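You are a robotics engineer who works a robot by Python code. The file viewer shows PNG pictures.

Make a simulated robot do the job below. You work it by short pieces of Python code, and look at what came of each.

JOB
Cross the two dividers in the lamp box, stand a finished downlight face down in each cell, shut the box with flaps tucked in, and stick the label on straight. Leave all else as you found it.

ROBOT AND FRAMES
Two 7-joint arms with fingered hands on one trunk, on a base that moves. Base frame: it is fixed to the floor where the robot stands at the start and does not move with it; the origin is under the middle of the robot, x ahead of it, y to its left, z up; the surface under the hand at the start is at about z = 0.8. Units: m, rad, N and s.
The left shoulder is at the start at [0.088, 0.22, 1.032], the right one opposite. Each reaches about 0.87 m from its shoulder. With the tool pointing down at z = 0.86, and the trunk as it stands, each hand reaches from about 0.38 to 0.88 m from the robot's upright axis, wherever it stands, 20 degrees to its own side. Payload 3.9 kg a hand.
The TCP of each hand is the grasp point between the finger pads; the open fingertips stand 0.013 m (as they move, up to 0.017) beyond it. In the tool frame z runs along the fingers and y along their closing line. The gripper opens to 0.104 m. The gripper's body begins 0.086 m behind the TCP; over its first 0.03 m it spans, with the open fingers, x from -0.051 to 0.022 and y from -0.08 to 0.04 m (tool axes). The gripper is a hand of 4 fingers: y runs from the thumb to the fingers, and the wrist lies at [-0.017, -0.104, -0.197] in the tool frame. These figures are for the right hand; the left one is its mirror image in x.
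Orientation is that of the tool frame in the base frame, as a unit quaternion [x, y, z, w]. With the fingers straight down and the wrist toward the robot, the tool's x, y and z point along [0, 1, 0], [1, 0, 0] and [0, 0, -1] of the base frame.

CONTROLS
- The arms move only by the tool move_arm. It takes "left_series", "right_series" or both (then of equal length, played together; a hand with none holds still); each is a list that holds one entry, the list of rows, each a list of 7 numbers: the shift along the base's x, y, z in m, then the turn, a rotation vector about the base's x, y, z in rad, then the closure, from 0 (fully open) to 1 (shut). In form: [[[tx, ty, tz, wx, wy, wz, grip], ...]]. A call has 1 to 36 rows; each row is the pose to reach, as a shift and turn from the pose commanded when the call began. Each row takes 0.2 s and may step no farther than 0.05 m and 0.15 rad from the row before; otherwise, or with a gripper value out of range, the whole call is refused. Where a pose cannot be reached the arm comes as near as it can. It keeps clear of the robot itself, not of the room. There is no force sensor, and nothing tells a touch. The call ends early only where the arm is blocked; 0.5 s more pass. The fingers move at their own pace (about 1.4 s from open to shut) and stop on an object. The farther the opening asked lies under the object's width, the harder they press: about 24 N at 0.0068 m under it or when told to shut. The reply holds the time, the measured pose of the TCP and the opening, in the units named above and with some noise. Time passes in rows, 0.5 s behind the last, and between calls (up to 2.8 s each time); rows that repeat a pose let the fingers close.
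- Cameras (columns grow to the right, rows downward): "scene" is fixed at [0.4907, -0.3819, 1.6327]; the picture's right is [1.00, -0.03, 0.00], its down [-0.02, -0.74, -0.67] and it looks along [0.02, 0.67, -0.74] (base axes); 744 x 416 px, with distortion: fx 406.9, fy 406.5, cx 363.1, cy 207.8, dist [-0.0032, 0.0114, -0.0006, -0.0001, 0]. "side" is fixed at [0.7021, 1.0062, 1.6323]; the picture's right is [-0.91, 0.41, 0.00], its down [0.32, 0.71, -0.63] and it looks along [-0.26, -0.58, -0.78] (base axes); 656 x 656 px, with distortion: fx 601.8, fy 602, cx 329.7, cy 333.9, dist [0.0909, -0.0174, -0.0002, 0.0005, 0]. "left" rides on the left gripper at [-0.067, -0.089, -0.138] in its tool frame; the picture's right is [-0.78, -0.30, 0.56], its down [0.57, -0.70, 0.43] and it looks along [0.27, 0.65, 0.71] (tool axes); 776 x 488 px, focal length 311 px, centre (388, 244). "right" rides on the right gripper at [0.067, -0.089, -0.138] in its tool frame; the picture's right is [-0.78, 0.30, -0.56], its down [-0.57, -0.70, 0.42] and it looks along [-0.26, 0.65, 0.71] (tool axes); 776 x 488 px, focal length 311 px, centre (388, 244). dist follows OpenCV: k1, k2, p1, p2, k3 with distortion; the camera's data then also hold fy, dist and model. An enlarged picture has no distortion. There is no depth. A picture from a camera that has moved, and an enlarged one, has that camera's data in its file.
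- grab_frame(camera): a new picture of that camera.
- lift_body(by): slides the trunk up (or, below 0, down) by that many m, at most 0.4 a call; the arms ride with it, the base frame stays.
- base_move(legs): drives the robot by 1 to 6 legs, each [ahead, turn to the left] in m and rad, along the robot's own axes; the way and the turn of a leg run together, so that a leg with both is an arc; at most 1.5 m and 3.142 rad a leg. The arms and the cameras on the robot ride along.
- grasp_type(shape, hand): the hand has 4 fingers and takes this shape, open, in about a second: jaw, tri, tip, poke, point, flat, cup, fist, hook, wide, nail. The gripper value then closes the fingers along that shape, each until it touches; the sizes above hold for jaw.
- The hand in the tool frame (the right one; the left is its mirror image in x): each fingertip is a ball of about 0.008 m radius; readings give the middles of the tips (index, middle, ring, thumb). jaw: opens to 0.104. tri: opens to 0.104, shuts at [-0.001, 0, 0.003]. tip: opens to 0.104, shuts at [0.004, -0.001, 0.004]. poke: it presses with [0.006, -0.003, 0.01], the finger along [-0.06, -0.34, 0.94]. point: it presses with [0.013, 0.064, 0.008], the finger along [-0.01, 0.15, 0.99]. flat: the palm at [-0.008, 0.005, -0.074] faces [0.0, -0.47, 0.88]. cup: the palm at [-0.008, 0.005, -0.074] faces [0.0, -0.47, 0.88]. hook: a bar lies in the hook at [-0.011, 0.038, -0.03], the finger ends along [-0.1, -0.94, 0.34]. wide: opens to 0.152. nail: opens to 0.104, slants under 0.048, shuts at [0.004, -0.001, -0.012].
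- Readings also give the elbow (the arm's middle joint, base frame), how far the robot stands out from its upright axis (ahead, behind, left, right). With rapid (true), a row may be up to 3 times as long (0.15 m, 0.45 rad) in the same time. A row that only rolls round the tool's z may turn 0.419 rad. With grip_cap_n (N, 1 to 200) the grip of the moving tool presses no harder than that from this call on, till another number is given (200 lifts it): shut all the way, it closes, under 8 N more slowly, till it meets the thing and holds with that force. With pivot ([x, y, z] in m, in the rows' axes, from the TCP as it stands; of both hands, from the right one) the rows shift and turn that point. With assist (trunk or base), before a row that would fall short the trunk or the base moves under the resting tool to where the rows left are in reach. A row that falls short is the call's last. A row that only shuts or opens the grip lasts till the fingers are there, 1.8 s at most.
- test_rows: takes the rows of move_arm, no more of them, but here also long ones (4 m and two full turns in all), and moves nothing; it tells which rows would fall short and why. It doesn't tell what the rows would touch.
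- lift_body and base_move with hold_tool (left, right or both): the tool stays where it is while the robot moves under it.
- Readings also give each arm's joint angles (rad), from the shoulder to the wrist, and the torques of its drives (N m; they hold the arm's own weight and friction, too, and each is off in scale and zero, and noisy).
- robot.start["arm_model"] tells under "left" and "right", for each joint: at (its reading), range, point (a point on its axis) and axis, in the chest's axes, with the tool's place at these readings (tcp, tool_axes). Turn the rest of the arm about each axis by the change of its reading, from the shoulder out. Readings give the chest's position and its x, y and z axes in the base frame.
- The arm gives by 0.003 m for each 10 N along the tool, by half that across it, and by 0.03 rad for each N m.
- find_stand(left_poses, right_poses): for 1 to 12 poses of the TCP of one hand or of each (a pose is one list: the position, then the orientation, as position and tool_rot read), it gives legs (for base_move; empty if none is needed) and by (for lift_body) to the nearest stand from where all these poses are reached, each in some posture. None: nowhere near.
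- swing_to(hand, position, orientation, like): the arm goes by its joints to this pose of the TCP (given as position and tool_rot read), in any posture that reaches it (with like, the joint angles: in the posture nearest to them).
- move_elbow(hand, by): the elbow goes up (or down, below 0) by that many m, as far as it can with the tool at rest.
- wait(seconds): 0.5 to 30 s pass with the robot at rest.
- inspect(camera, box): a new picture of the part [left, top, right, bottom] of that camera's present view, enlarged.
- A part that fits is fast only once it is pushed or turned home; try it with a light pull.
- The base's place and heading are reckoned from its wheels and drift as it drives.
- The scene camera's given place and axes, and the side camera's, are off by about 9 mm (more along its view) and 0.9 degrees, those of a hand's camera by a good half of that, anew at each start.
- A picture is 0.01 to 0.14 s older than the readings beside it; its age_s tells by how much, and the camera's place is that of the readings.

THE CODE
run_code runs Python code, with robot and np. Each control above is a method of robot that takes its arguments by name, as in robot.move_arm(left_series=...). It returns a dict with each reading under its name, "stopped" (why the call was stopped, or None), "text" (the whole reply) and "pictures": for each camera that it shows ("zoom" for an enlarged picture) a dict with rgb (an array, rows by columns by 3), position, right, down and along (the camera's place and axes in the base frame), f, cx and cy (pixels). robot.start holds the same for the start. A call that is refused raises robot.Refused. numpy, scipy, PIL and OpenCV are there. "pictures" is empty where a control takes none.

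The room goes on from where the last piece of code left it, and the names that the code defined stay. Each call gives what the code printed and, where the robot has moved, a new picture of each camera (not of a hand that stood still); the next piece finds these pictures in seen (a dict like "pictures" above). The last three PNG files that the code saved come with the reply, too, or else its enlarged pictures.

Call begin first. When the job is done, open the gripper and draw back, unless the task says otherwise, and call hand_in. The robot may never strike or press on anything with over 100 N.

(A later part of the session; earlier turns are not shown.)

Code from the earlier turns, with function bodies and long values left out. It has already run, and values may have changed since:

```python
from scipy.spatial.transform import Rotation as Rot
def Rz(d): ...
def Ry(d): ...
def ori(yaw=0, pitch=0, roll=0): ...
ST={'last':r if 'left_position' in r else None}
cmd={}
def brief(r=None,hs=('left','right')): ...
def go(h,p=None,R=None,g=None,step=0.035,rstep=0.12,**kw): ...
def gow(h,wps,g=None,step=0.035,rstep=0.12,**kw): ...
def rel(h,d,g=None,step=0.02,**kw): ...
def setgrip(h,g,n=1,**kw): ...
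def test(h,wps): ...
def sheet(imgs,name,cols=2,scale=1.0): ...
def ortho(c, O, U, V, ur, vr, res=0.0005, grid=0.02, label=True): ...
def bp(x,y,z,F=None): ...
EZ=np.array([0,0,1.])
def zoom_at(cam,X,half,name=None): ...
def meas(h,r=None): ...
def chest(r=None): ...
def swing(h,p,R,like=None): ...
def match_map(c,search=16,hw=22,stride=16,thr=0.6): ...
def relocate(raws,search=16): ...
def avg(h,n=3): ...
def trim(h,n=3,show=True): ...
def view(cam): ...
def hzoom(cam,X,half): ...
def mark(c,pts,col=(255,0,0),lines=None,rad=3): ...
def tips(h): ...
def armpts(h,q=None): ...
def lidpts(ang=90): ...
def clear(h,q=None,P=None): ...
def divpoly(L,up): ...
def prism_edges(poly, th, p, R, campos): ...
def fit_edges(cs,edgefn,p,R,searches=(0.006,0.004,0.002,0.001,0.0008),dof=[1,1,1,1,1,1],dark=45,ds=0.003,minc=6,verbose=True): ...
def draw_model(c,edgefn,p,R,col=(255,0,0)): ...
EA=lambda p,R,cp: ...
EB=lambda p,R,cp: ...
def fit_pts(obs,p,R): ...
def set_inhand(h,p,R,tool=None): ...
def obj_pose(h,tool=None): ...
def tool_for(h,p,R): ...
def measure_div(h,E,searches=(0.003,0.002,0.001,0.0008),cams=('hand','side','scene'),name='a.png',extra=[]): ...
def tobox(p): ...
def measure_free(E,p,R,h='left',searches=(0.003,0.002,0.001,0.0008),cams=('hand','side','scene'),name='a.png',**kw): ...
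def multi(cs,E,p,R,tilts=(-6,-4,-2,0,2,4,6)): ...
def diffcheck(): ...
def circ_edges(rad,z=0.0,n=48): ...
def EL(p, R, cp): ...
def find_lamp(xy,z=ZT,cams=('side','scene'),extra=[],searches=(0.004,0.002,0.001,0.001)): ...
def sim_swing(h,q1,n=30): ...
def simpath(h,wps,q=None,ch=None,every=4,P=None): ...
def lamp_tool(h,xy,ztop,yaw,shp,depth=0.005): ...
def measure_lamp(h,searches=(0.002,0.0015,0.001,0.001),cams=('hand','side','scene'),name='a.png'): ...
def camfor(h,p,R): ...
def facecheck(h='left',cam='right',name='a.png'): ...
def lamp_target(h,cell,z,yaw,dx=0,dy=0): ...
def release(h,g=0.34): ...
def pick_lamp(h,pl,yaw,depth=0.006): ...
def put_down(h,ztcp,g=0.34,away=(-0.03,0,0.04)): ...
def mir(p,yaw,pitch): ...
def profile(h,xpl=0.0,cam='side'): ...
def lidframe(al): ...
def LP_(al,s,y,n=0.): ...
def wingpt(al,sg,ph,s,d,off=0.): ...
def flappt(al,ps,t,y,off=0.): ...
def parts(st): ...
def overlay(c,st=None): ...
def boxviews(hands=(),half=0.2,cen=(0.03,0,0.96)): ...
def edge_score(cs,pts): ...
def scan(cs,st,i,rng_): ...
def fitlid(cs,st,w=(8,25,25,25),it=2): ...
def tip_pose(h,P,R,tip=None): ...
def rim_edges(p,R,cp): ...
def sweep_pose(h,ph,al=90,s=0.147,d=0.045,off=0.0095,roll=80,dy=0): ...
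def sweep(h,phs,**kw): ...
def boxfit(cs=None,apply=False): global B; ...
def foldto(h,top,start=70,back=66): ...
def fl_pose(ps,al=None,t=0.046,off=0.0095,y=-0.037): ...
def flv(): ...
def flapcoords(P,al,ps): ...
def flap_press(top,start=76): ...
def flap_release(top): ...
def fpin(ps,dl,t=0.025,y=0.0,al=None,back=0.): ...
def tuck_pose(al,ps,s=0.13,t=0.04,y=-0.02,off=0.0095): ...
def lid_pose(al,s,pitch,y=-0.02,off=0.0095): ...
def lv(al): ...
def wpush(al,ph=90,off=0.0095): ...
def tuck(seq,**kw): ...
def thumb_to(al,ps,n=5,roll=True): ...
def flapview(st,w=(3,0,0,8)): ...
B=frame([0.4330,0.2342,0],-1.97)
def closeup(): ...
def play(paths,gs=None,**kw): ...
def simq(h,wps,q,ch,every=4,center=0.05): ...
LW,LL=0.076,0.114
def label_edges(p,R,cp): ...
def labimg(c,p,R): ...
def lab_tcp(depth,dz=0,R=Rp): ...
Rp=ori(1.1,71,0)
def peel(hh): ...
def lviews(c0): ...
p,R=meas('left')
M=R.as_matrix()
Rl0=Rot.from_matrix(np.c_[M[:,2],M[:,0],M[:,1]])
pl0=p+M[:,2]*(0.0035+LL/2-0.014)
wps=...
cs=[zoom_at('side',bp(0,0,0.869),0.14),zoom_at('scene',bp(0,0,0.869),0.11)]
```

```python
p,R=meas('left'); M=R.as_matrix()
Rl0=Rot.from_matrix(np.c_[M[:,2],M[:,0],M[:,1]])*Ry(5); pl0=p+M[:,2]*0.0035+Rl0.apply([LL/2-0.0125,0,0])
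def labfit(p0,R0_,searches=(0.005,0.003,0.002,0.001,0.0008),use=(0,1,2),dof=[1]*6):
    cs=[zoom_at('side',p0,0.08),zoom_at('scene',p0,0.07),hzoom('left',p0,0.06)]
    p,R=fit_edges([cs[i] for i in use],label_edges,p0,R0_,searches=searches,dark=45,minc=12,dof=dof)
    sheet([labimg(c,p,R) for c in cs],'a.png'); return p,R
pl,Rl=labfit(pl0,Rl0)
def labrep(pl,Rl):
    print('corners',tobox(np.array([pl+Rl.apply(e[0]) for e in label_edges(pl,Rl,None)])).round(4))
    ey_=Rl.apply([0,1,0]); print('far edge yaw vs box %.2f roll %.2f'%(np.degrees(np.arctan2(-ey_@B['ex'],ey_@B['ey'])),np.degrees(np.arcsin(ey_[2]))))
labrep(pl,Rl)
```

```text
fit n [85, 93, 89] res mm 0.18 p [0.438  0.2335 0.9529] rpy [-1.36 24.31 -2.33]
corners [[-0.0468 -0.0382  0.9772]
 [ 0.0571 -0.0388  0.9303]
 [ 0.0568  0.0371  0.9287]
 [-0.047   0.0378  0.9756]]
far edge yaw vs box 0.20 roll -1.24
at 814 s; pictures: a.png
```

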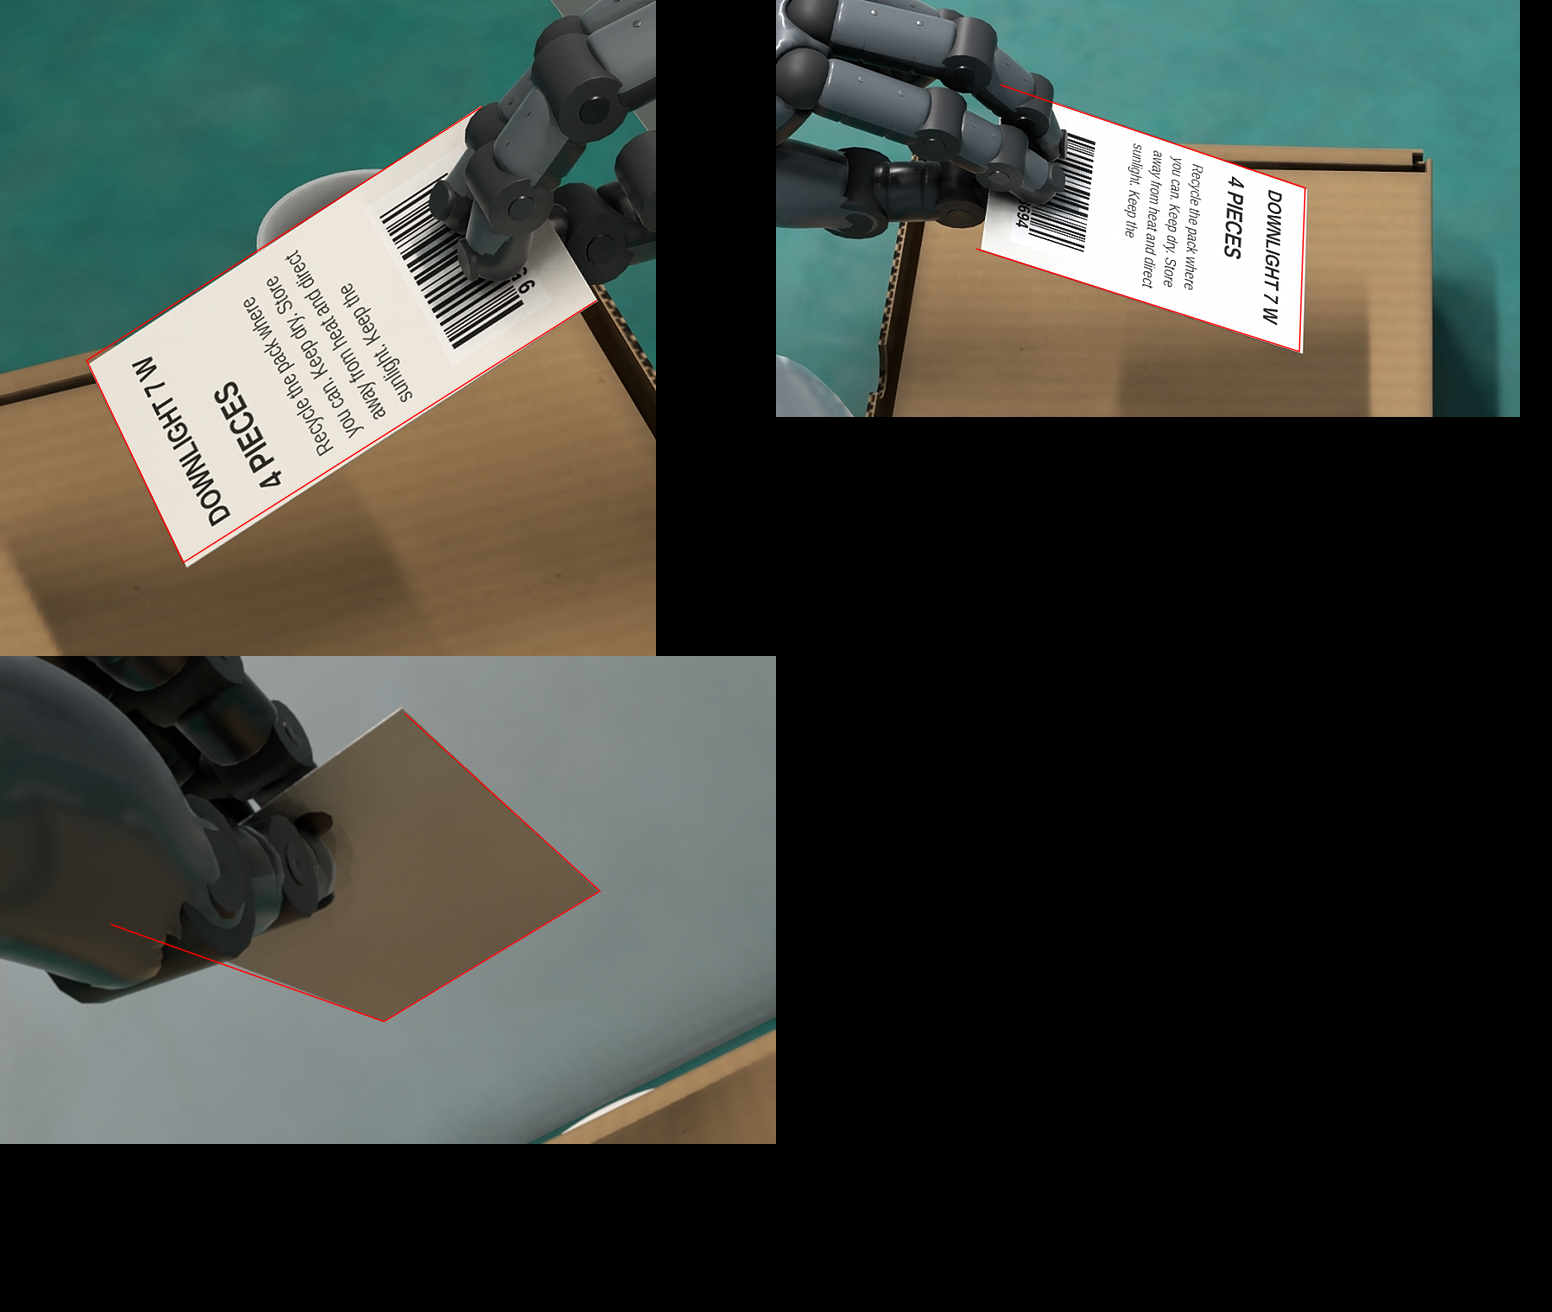

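```python
set_inhand('left',pl,Rl)
ZL=0.868
def lab_target(tilt,hgt,xf=0.065,yc=0.0):
    R=Rz(B['yaw'])*Ry(tilt); return bp(xf,yc,ZL+hgt)-R.apply([LL/2,0,0]),R
pt,Rt=tool_for('left',*lab_target(25.5,0.008)); print(pt,Rt.as_euler('xyz',degrees=True))
go('left',pt,Rt,step=0.012); trim('left')
pl,Rl=labfit(*obj_pose('left'),searches=(0.003,0.002,0.001,0.0008),use=(0,1)); labrep(pl,Rl)
setgrip('right',0.65,grip_cap_n=15)
Tr=np.array(ST['last']['right_fingertips']); print(Tr)
def pin_pose(x,y,z,Tr=None):
    Tr=np.array(ST['last']['right_fingertips']) if Tr is None else Tr
    d=Tr[0]-Tr[3]; R=ori(B['yaw']+83,0,0); dw=R.apply(d); dw/=np.linalg.norm(dw)
    ax=np.cross(dw,B['ey']); R=Rot.from_rotvec(ax/np.linalg.norm(ax)*np.arcsin(np.linalg.norm(ax)))*R
    return bp(x,y,z)-R.apply((Tr[0]+Tr[3])/2),R
pr,Rr=pin_pose(0.055,0,0.93)
wr=[(np.array([0.53,0.08,1.02]),ori(60,0,0)),(pr+[0,0,0.03],Rr),(pr,Rr),(pr-[0,0,0.05],Rr)]
simpath('right',wr,every=3); print(test('right',wr))
```

```text
[0.4046 0.2354 0.9225] [111.3559  -1.2477  87.7084]
trim left [ 1.1  1.6 -1.9]
fit n [76, 84] res mm 0.08 p [0.4471 0.234  0.8995] rpy [ 0.08 26.23 -1.64]
corners [[-0.0368 -0.038   0.9246]
 [ 0.0654 -0.0374  0.8742]
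 [ 0.065   0.0386  0.8743]
 [-0.0372  0.038   0.9247]]
far edge yaw vs box 0.29 roll 0.07
[[ 0.0088  0.025   0.0042]
 [-0.0111 -0.0027 -0.0464]
 [-0.0304 -0.0063 -0.0535]
 [-0.0003 -0.027   0.0031]]
[ 0.507 -0.052  1.03 ] e 0.000 mg 0.45 [ 0.4   1.25 -0.05  2.07  1.34 -1.37  0.21] [7.963 7.996 7.781 7.776 7.785 7.801]
[0.521 0.027 1.024] e 0.000 mg 0.52 [ 0.66  1.18 -0.3   1.99  1.47 -1.34 -0.02] [7.959 7.946 7.73  7.725 7.727 7.768]
[0.522 0.11  1.009] e 0.000 mg 0.60 [ 0.84  1.04 -0.5   1.92  1.54 -1.33 -0.19] [7.955 7.896 7.681 7.673 7.675 7.731]
[0.5   0.202 0.975] e 0.000 mg 0.59 [ 0.92  0.9  -0.67  1.92  1.5  -1.26 -0.23] [7.954 7.861 7.654 7.638 7.642 7.706]
[0.492 0.232 0.909] e 0.000 mg 0.63 [ 0.88  0.83 -0.8   1.89  1.42 -1.15 -0.29] [7.954 7.868 7.669 7.653 7.659 7.725]
[0.492 0.232 0.884] e 0.000 mg 0.64 [ 0.86  0.82 -0.84  1.87  1.39 -1.11 -0.31] [7.955 7.876 7.68  7.666 7.672 7.737]
worst clear 7.626 margin 0.4470533270941677
every row is in reach
right fingertips at the last pose, as now bent (base frame): [[0.488, 0.26, 0.88], [0.502, 0.228, 0.929], [0.519, 0.22, 0.937], [0.486, 0.208, 0.879]]
at 819 s; pictures: scene, right, left, side, a.png
```

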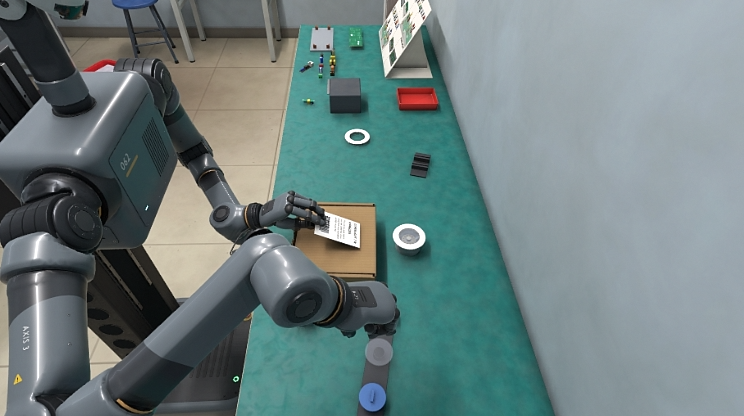

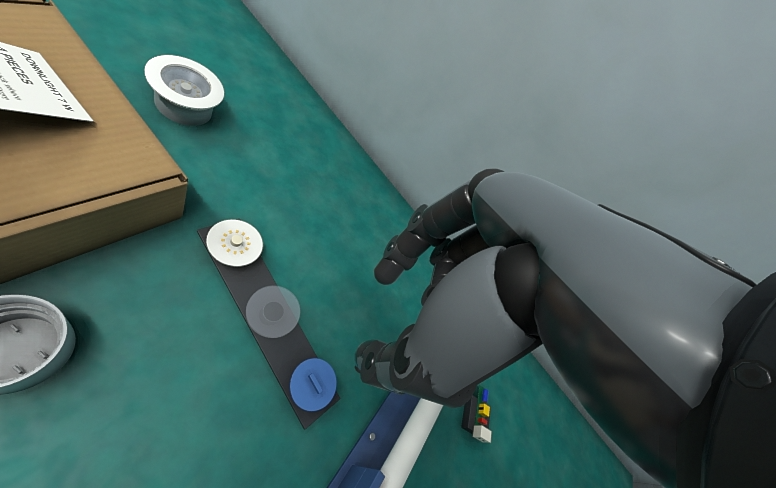

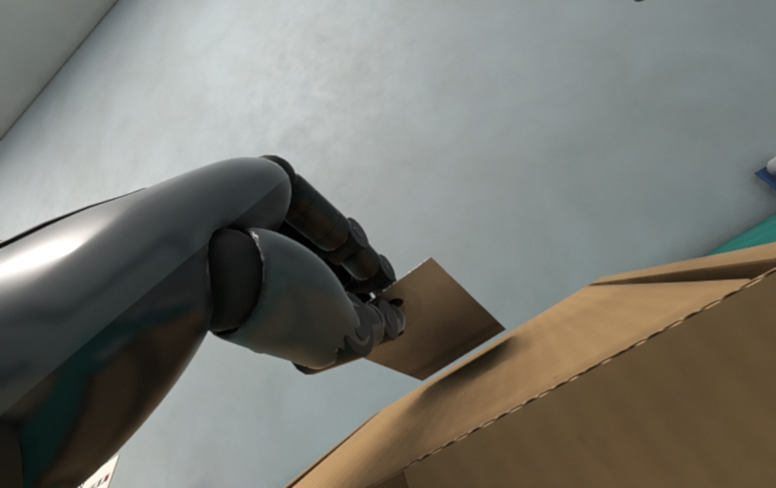

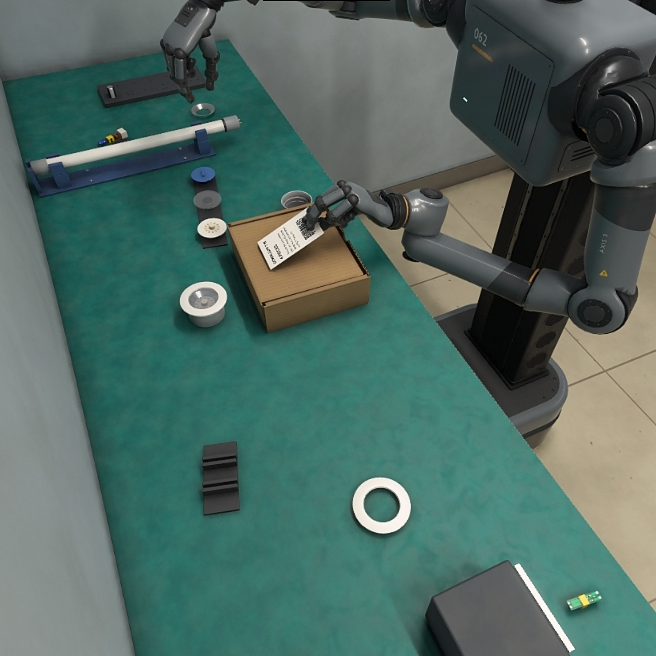

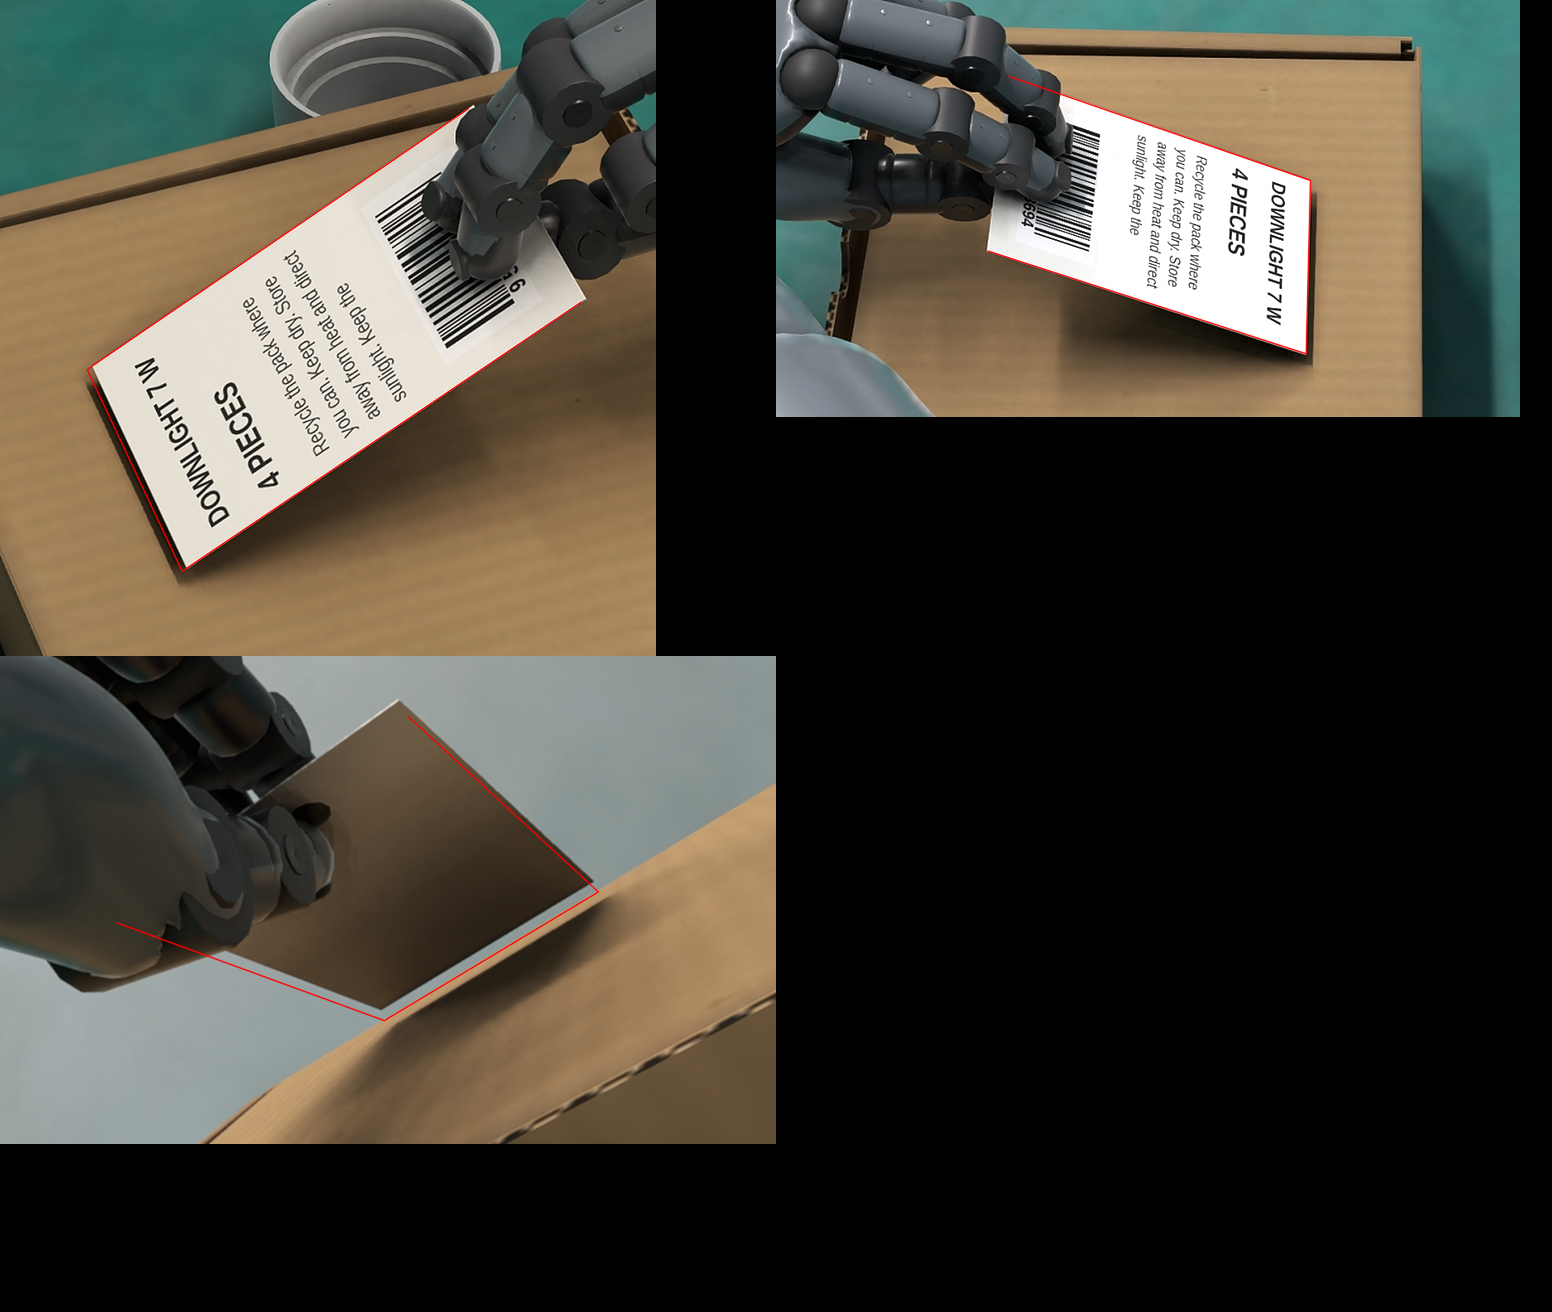

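```python
p,R=cmd['left']; piv=bp(0.065,0,0.874); dR=Rz(-0.3)
p=piv+dR.apply(p-piv); R=dR*R
go('left',p,R); go('left',p-[0,0,0.0062],R,step=0.002)
p0=cmd['left'][0].copy(); r=0.1015
play({'left':[(p0+B['ex']*r*(np.cos(np.radians(26.2))-np.cos(np.radians(a)))+EZ*r*(np.sin(np.radians(a))-np.sin(np.radians(26.2))),R) for a in np.linspace(26.2,20.5,6)[1:]]})
pl,Rl=labfit(*lab_target(21,0.0005),searches=(0.003,0.002,0.001,0.0008),use=(0,1)); labrep(pl,Rl)
gow('right',wr[:3]); go('right',*pin_pose(0.055,0,0.897),step=0.012); trim('right')
print(tobox(tips('right'))[[0,3]]); brief()
sheet([zoom_at('side',bp(0,0,0.89),0.1)['rgb'],hzoom('left',bp(0.03,0,0.88),0.06)['rgb'],view('right')['rgb']],'b.png')
```

```text
fit n [78, 75] res mm 0.06 p [0.4448 0.2348 0.8882] rpy [-0.18 19.44 -1.09]
corners [[-0.0413 -0.0378  0.9072]
 [ 0.0662 -0.0361  0.8693]
 [ 0.0649  0.0398  0.8691]
 [-0.0425  0.0382  0.907 ]]
far edge yaw vs box 0.94 roll -0.17
trim right [-1.5 -2.1 -0.3]
[[ 0.0541  0.0275  0.8978]
 [ 0.0546 -0.0253  0.8981]]
left p [0.3994 0.2358 0.9058] err [-0.0012 -0.0002 -0.0012] rerr [ 0.001 -0.001  0.008] w 0.0002 elb [0.01  0.564 0.873] q [-0.02  0.42 -1.02  1.88 -1.73 -1.01  1.79]
right p [0.4917 0.2335 0.9016] err [-0.0006  0.0012  0.0009] rerr [-0.007  0.002  0.01 ] w 0.0364 elb [ 0.243 -0.114  1.006] q [ 0.76  0.69 -0.66  1.87  1.3  -1.29 -0.34]
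t 828.1 stopped None chest [-0.0594, 0.2424, 1.1474] base [-0.0612, 0.2434, 0.04]
at 828 s; pictures: scene, right, left, side, a.png, b.png
```

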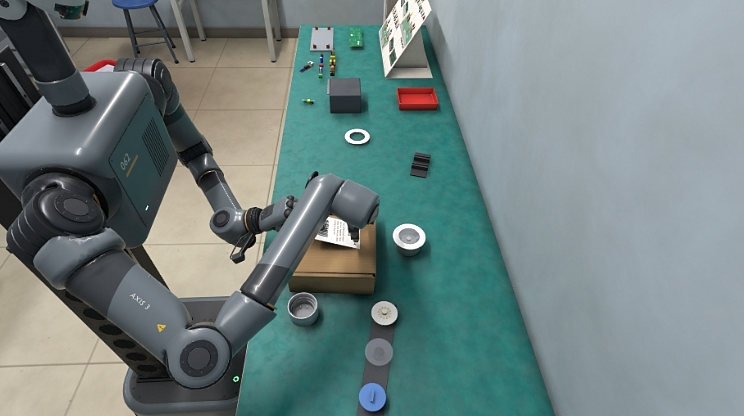

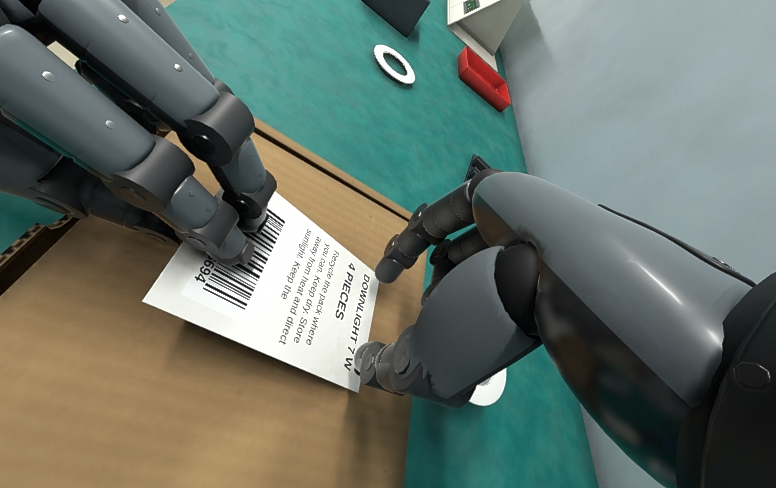

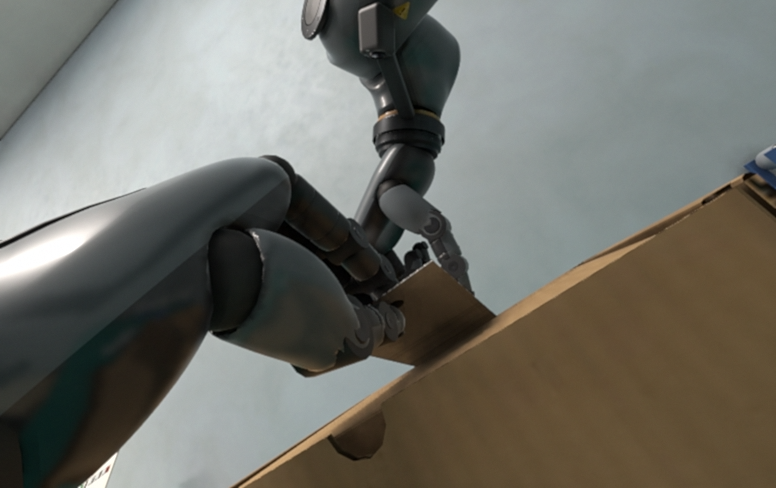

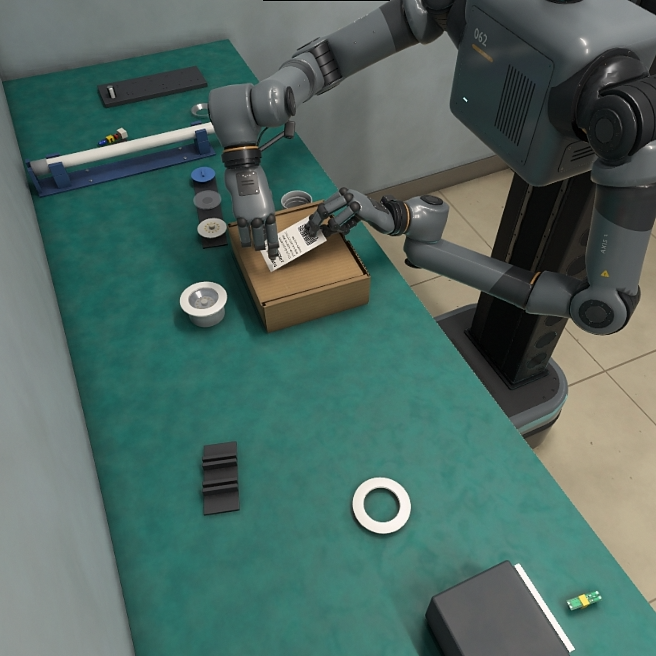

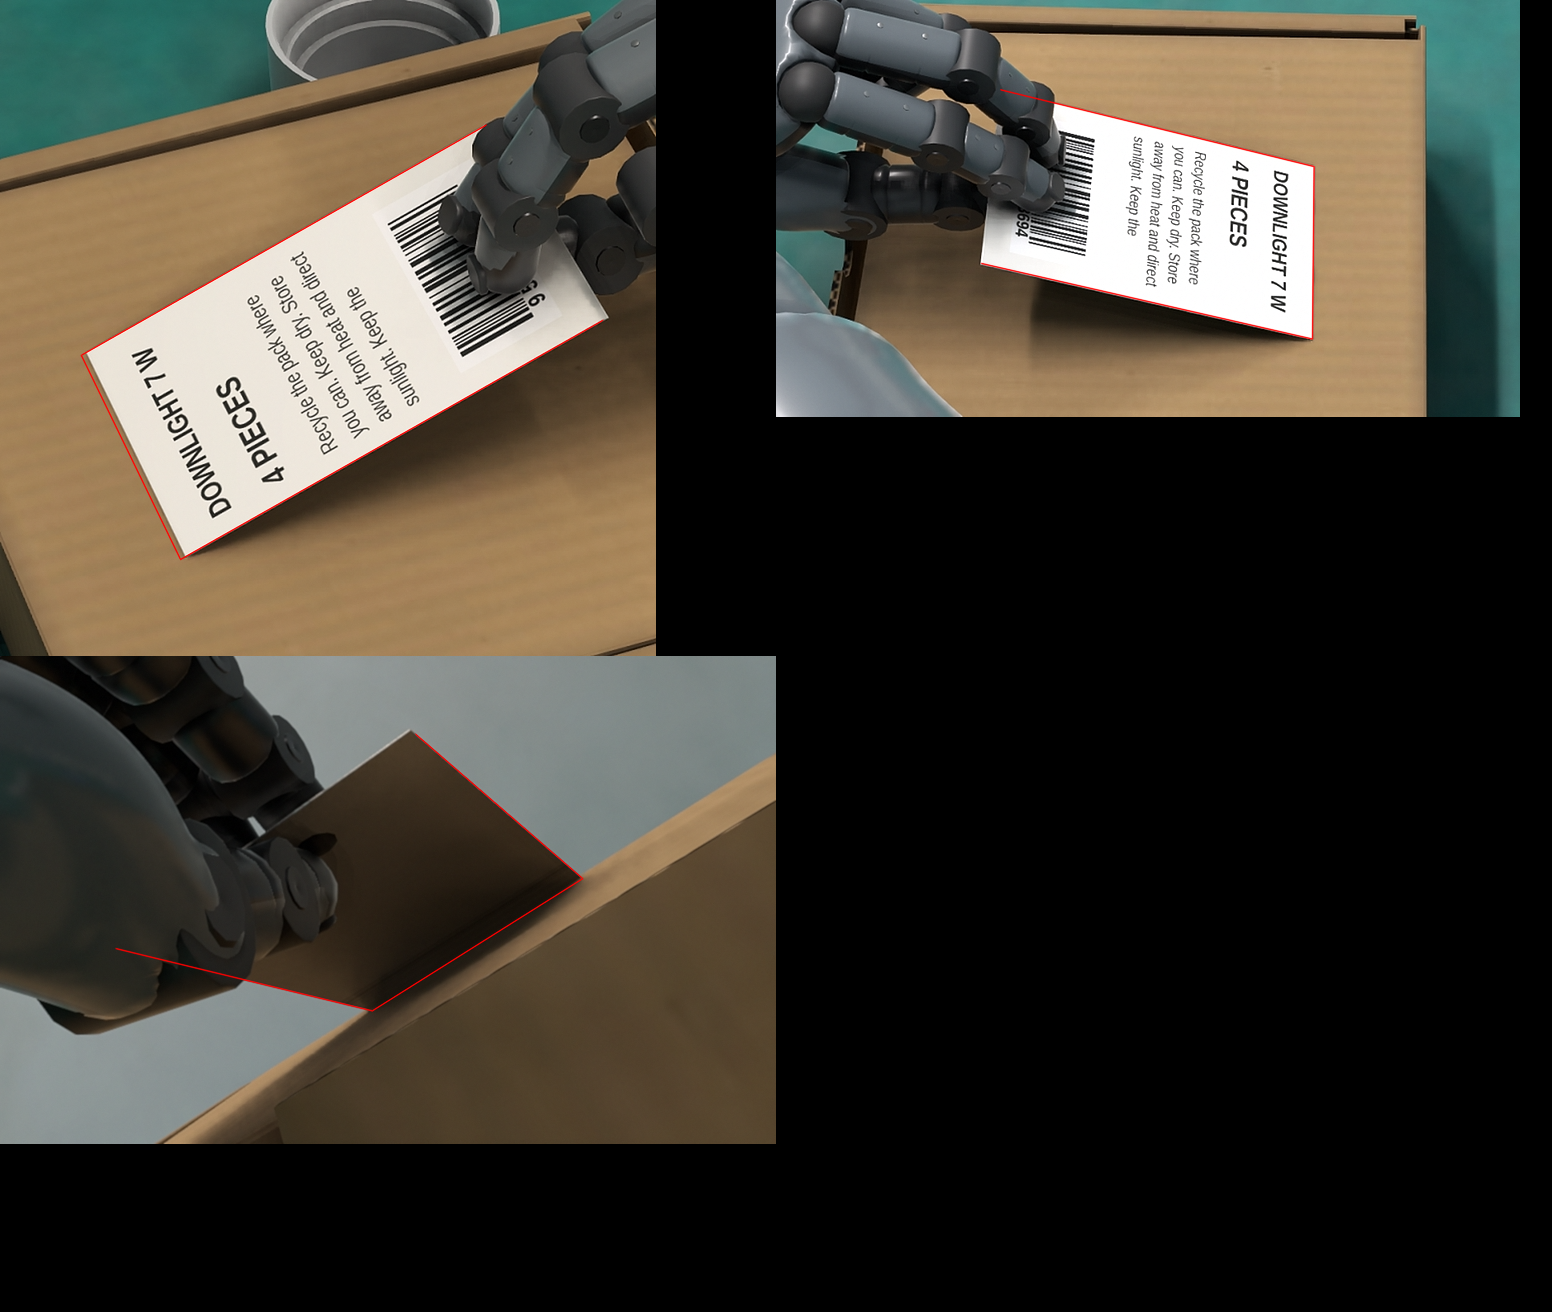

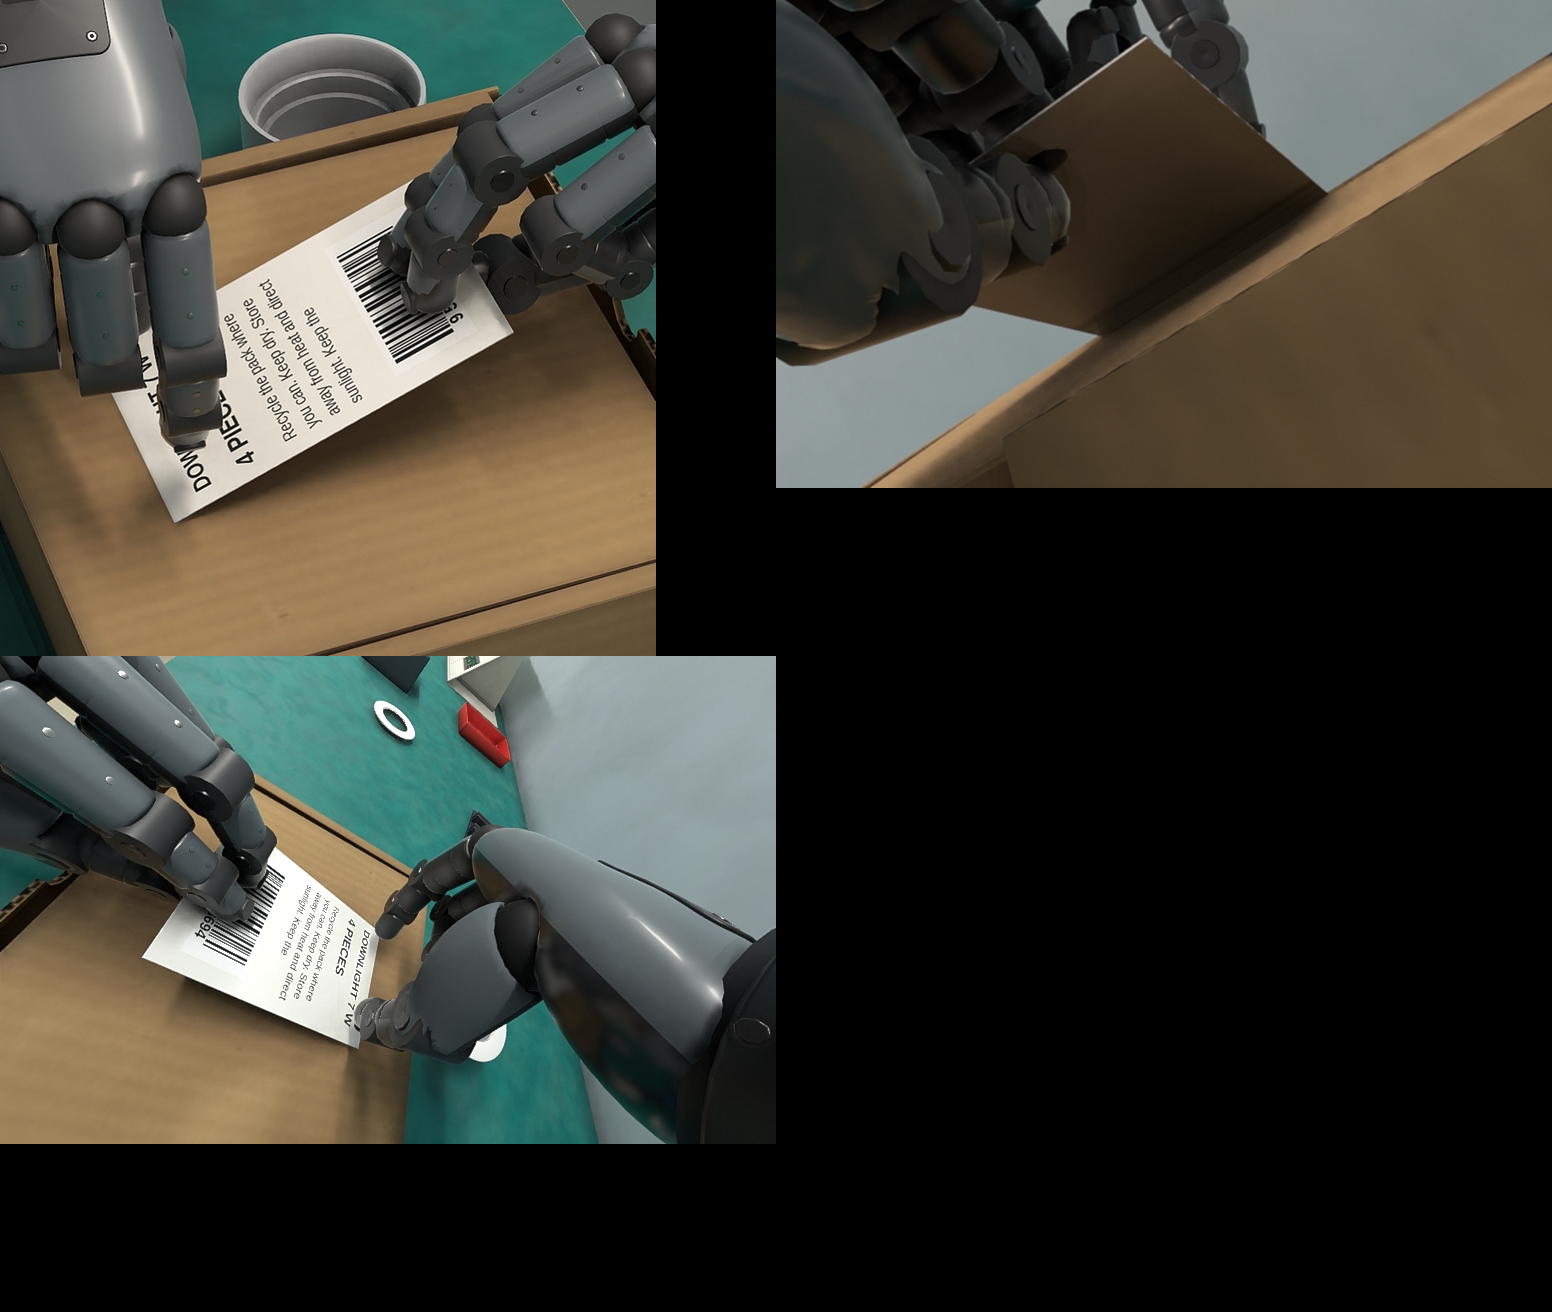

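```python
p,R=cmd['left']; piv=bp(0.04,0,0.874); dR=Rz(-0.8)
go('left',piv+dR.apply(p-piv),dR*R)
def labfit2(p0,R0_,searches=(0.002,0.001,0.0008),dof=[1]*6):
    cs=[zoom_at('side',p0,0.08),zoom_at('scene',p0,0.07),hzoom('right',p0,0.06)]
    p,R=fit_edges(cs,label_edges,p0,R0_,searches=searches,dark=60,minc=12,dof=dof)
    sheet([labimg(c,p,R) for c in cs],'a.png'); labrep(p,R); return p,R
pl,Rl=labfit2(pl,Rl)
go('right',*pin_pose(0.0575,0.0,0.885),step=0.005); trim('right'); print(tobox(tips('right'))[[0,3]])
go('right',*pin_pose(0.0575,0.0,0.8785),step=0.0015); print(tobox(tips('right'))[[0,3]]); brief()
pl,Rl=labfit2(pl,Rl)
```

```text
fit n [61, 33, 51] res mm 0.04 p [0.445  0.2356 0.8884] rpy [-0.06 19.31 -1.63]
corners [[-0.0416 -0.0365  0.9073]
 [ 0.0659 -0.0359  0.8696]
 [ 0.0655  0.0401  0.8695]
 [-0.0421  0.0395  0.9072]]
far edge yaw vs box 0.36 roll -0.06
trim right [ 0.2  0.  -0.1]
[[ 0.0576  0.0259  0.8858]
 [ 0.0574 -0.0269  0.8859]]
[[ 0.0583  0.0277  0.8839]
 [ 0.0582 -0.0251  0.8845]]
left p [0.3988 0.2364 0.9079] err [-0.0018 -0.0006  0.0009] rerr [0.002 0.001 0.003] w 0.0002 elb [0.01  0.566 0.874] q [-0.01  0.44 -1.02  1.89 -1.73 -1.    1.81]
right p [0.4956 0.2336 0.8879] err [0.0008 0.0013 0.0057] rerr [-0.011 -0.002 -0.002] w 0.0369 elb [ 0.244 -0.11   1.004] q [ 0.75  0.68 -0.68  1.84  1.27 -1.27 -0.35]
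t 833.7 stopped None chest [-0.0601, 0.2419, 1.1473] base [-0.0611, 0.2434, 0.04]
fit n [62, 7, 42] res mm 0.03 p [0.4466 0.2355 0.8873] rpy [-0.15 19.81 -1.63]
corners [[-0.0398 -0.0366  0.9067]
 [ 0.0674 -0.0359  0.868 ]
 [ 0.0669  0.0401  0.8679]
 [-0.0403  0.0394  0.9065]]
far edge yaw vs box 0.39 roll -0.14
at 834 s; pictures: scene, right, side, a.png
```

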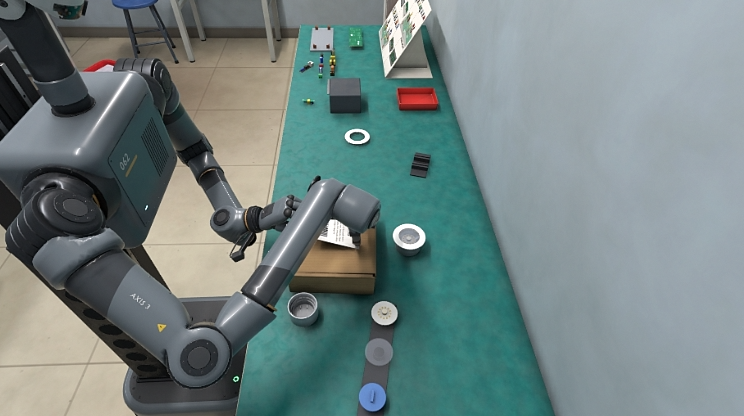

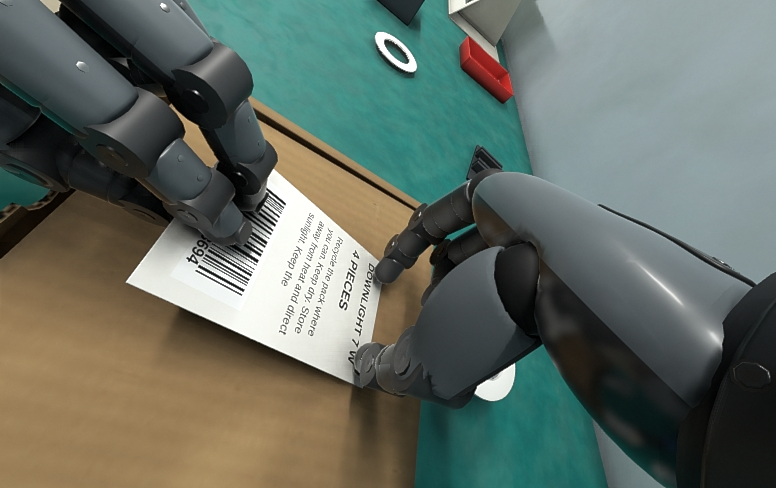

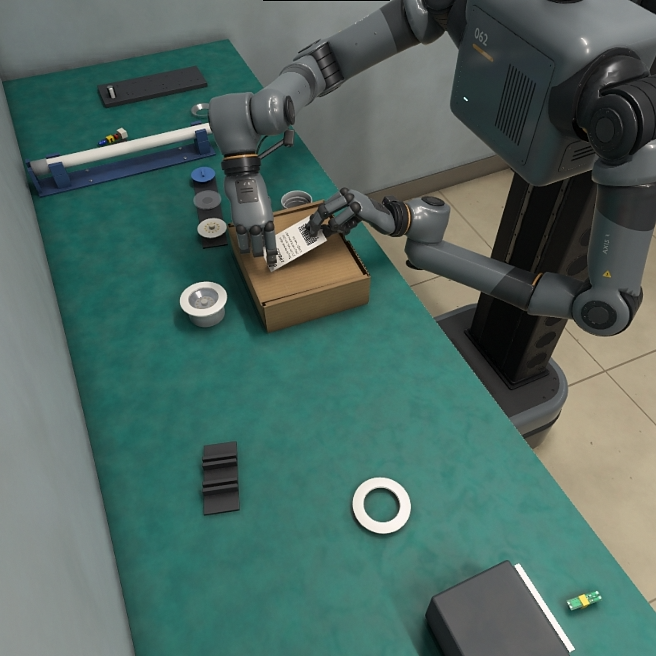

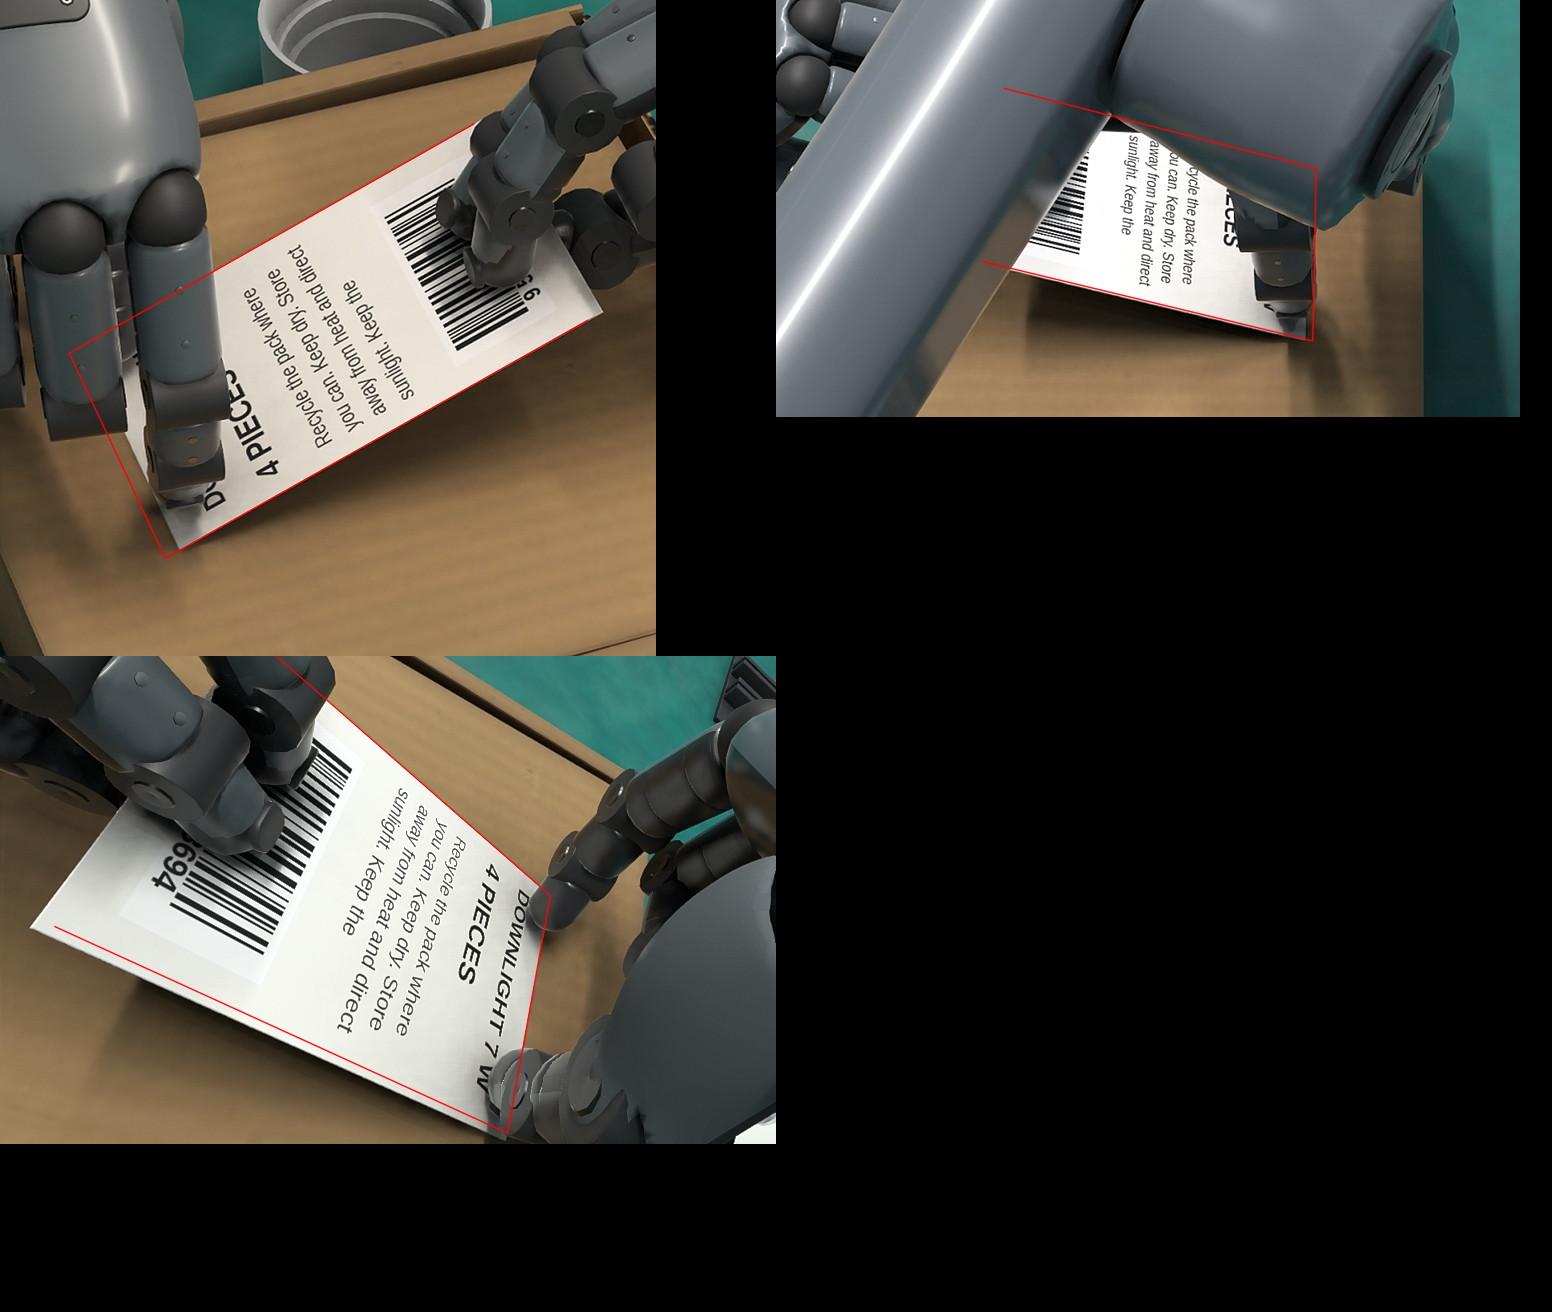

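```python
rel('right',[0,0,0.001])
p,R=cmd['left']
play({'left':[(p+EZ*0.002,R)]*2},{'left':[0.95,0.92]}); setgrip('left',0.92)
c1=hzoom('left',bp(-0.02,0,0.885),0.06)
rel('left',-B['ex']*0.03,step=0.003)
c2=hzoom('left',bp(-0.02,0,0.885),0.06)
brief(); print(tobox(tips('right'))[[0,3]])
sheet([c1['rgb'],c2['rgb'],zoom_at('side',bp(0,0,0.88),0.1)['rgb'],view('right')['rgb']],'b.png')
```

```text
left p [0.3691 0.2386 0.9099] err [-0.0015  0.0006  0.0009] rerr [0.002 0.001 0.003] w 0.0092 elb [-0.011  0.576  0.88 ] q [-0.07  0.47 -1.06  1.95 -1.76 -1.03  1.79]
right p [0.4949 0.2342 0.8874] err [0.0001 0.0019 0.0042] rerr [-0.001 -0.001  0.002] w 0.0385 elb [ 0.238 -0.11   1.001] q [ 0.74  0.68 -0.67  1.85  1.28 -1.26 -0.35]
t 838.6 stopped None chest [-0.0592, 0.2427, 1.1476] base [-0.0612, 0.2434, 0.04]
[[ 0.0575  0.0283  0.8837]
 [ 0.057  -0.026   0.8841]]
at 839 s; pictures: scene, left, side, b.png
```

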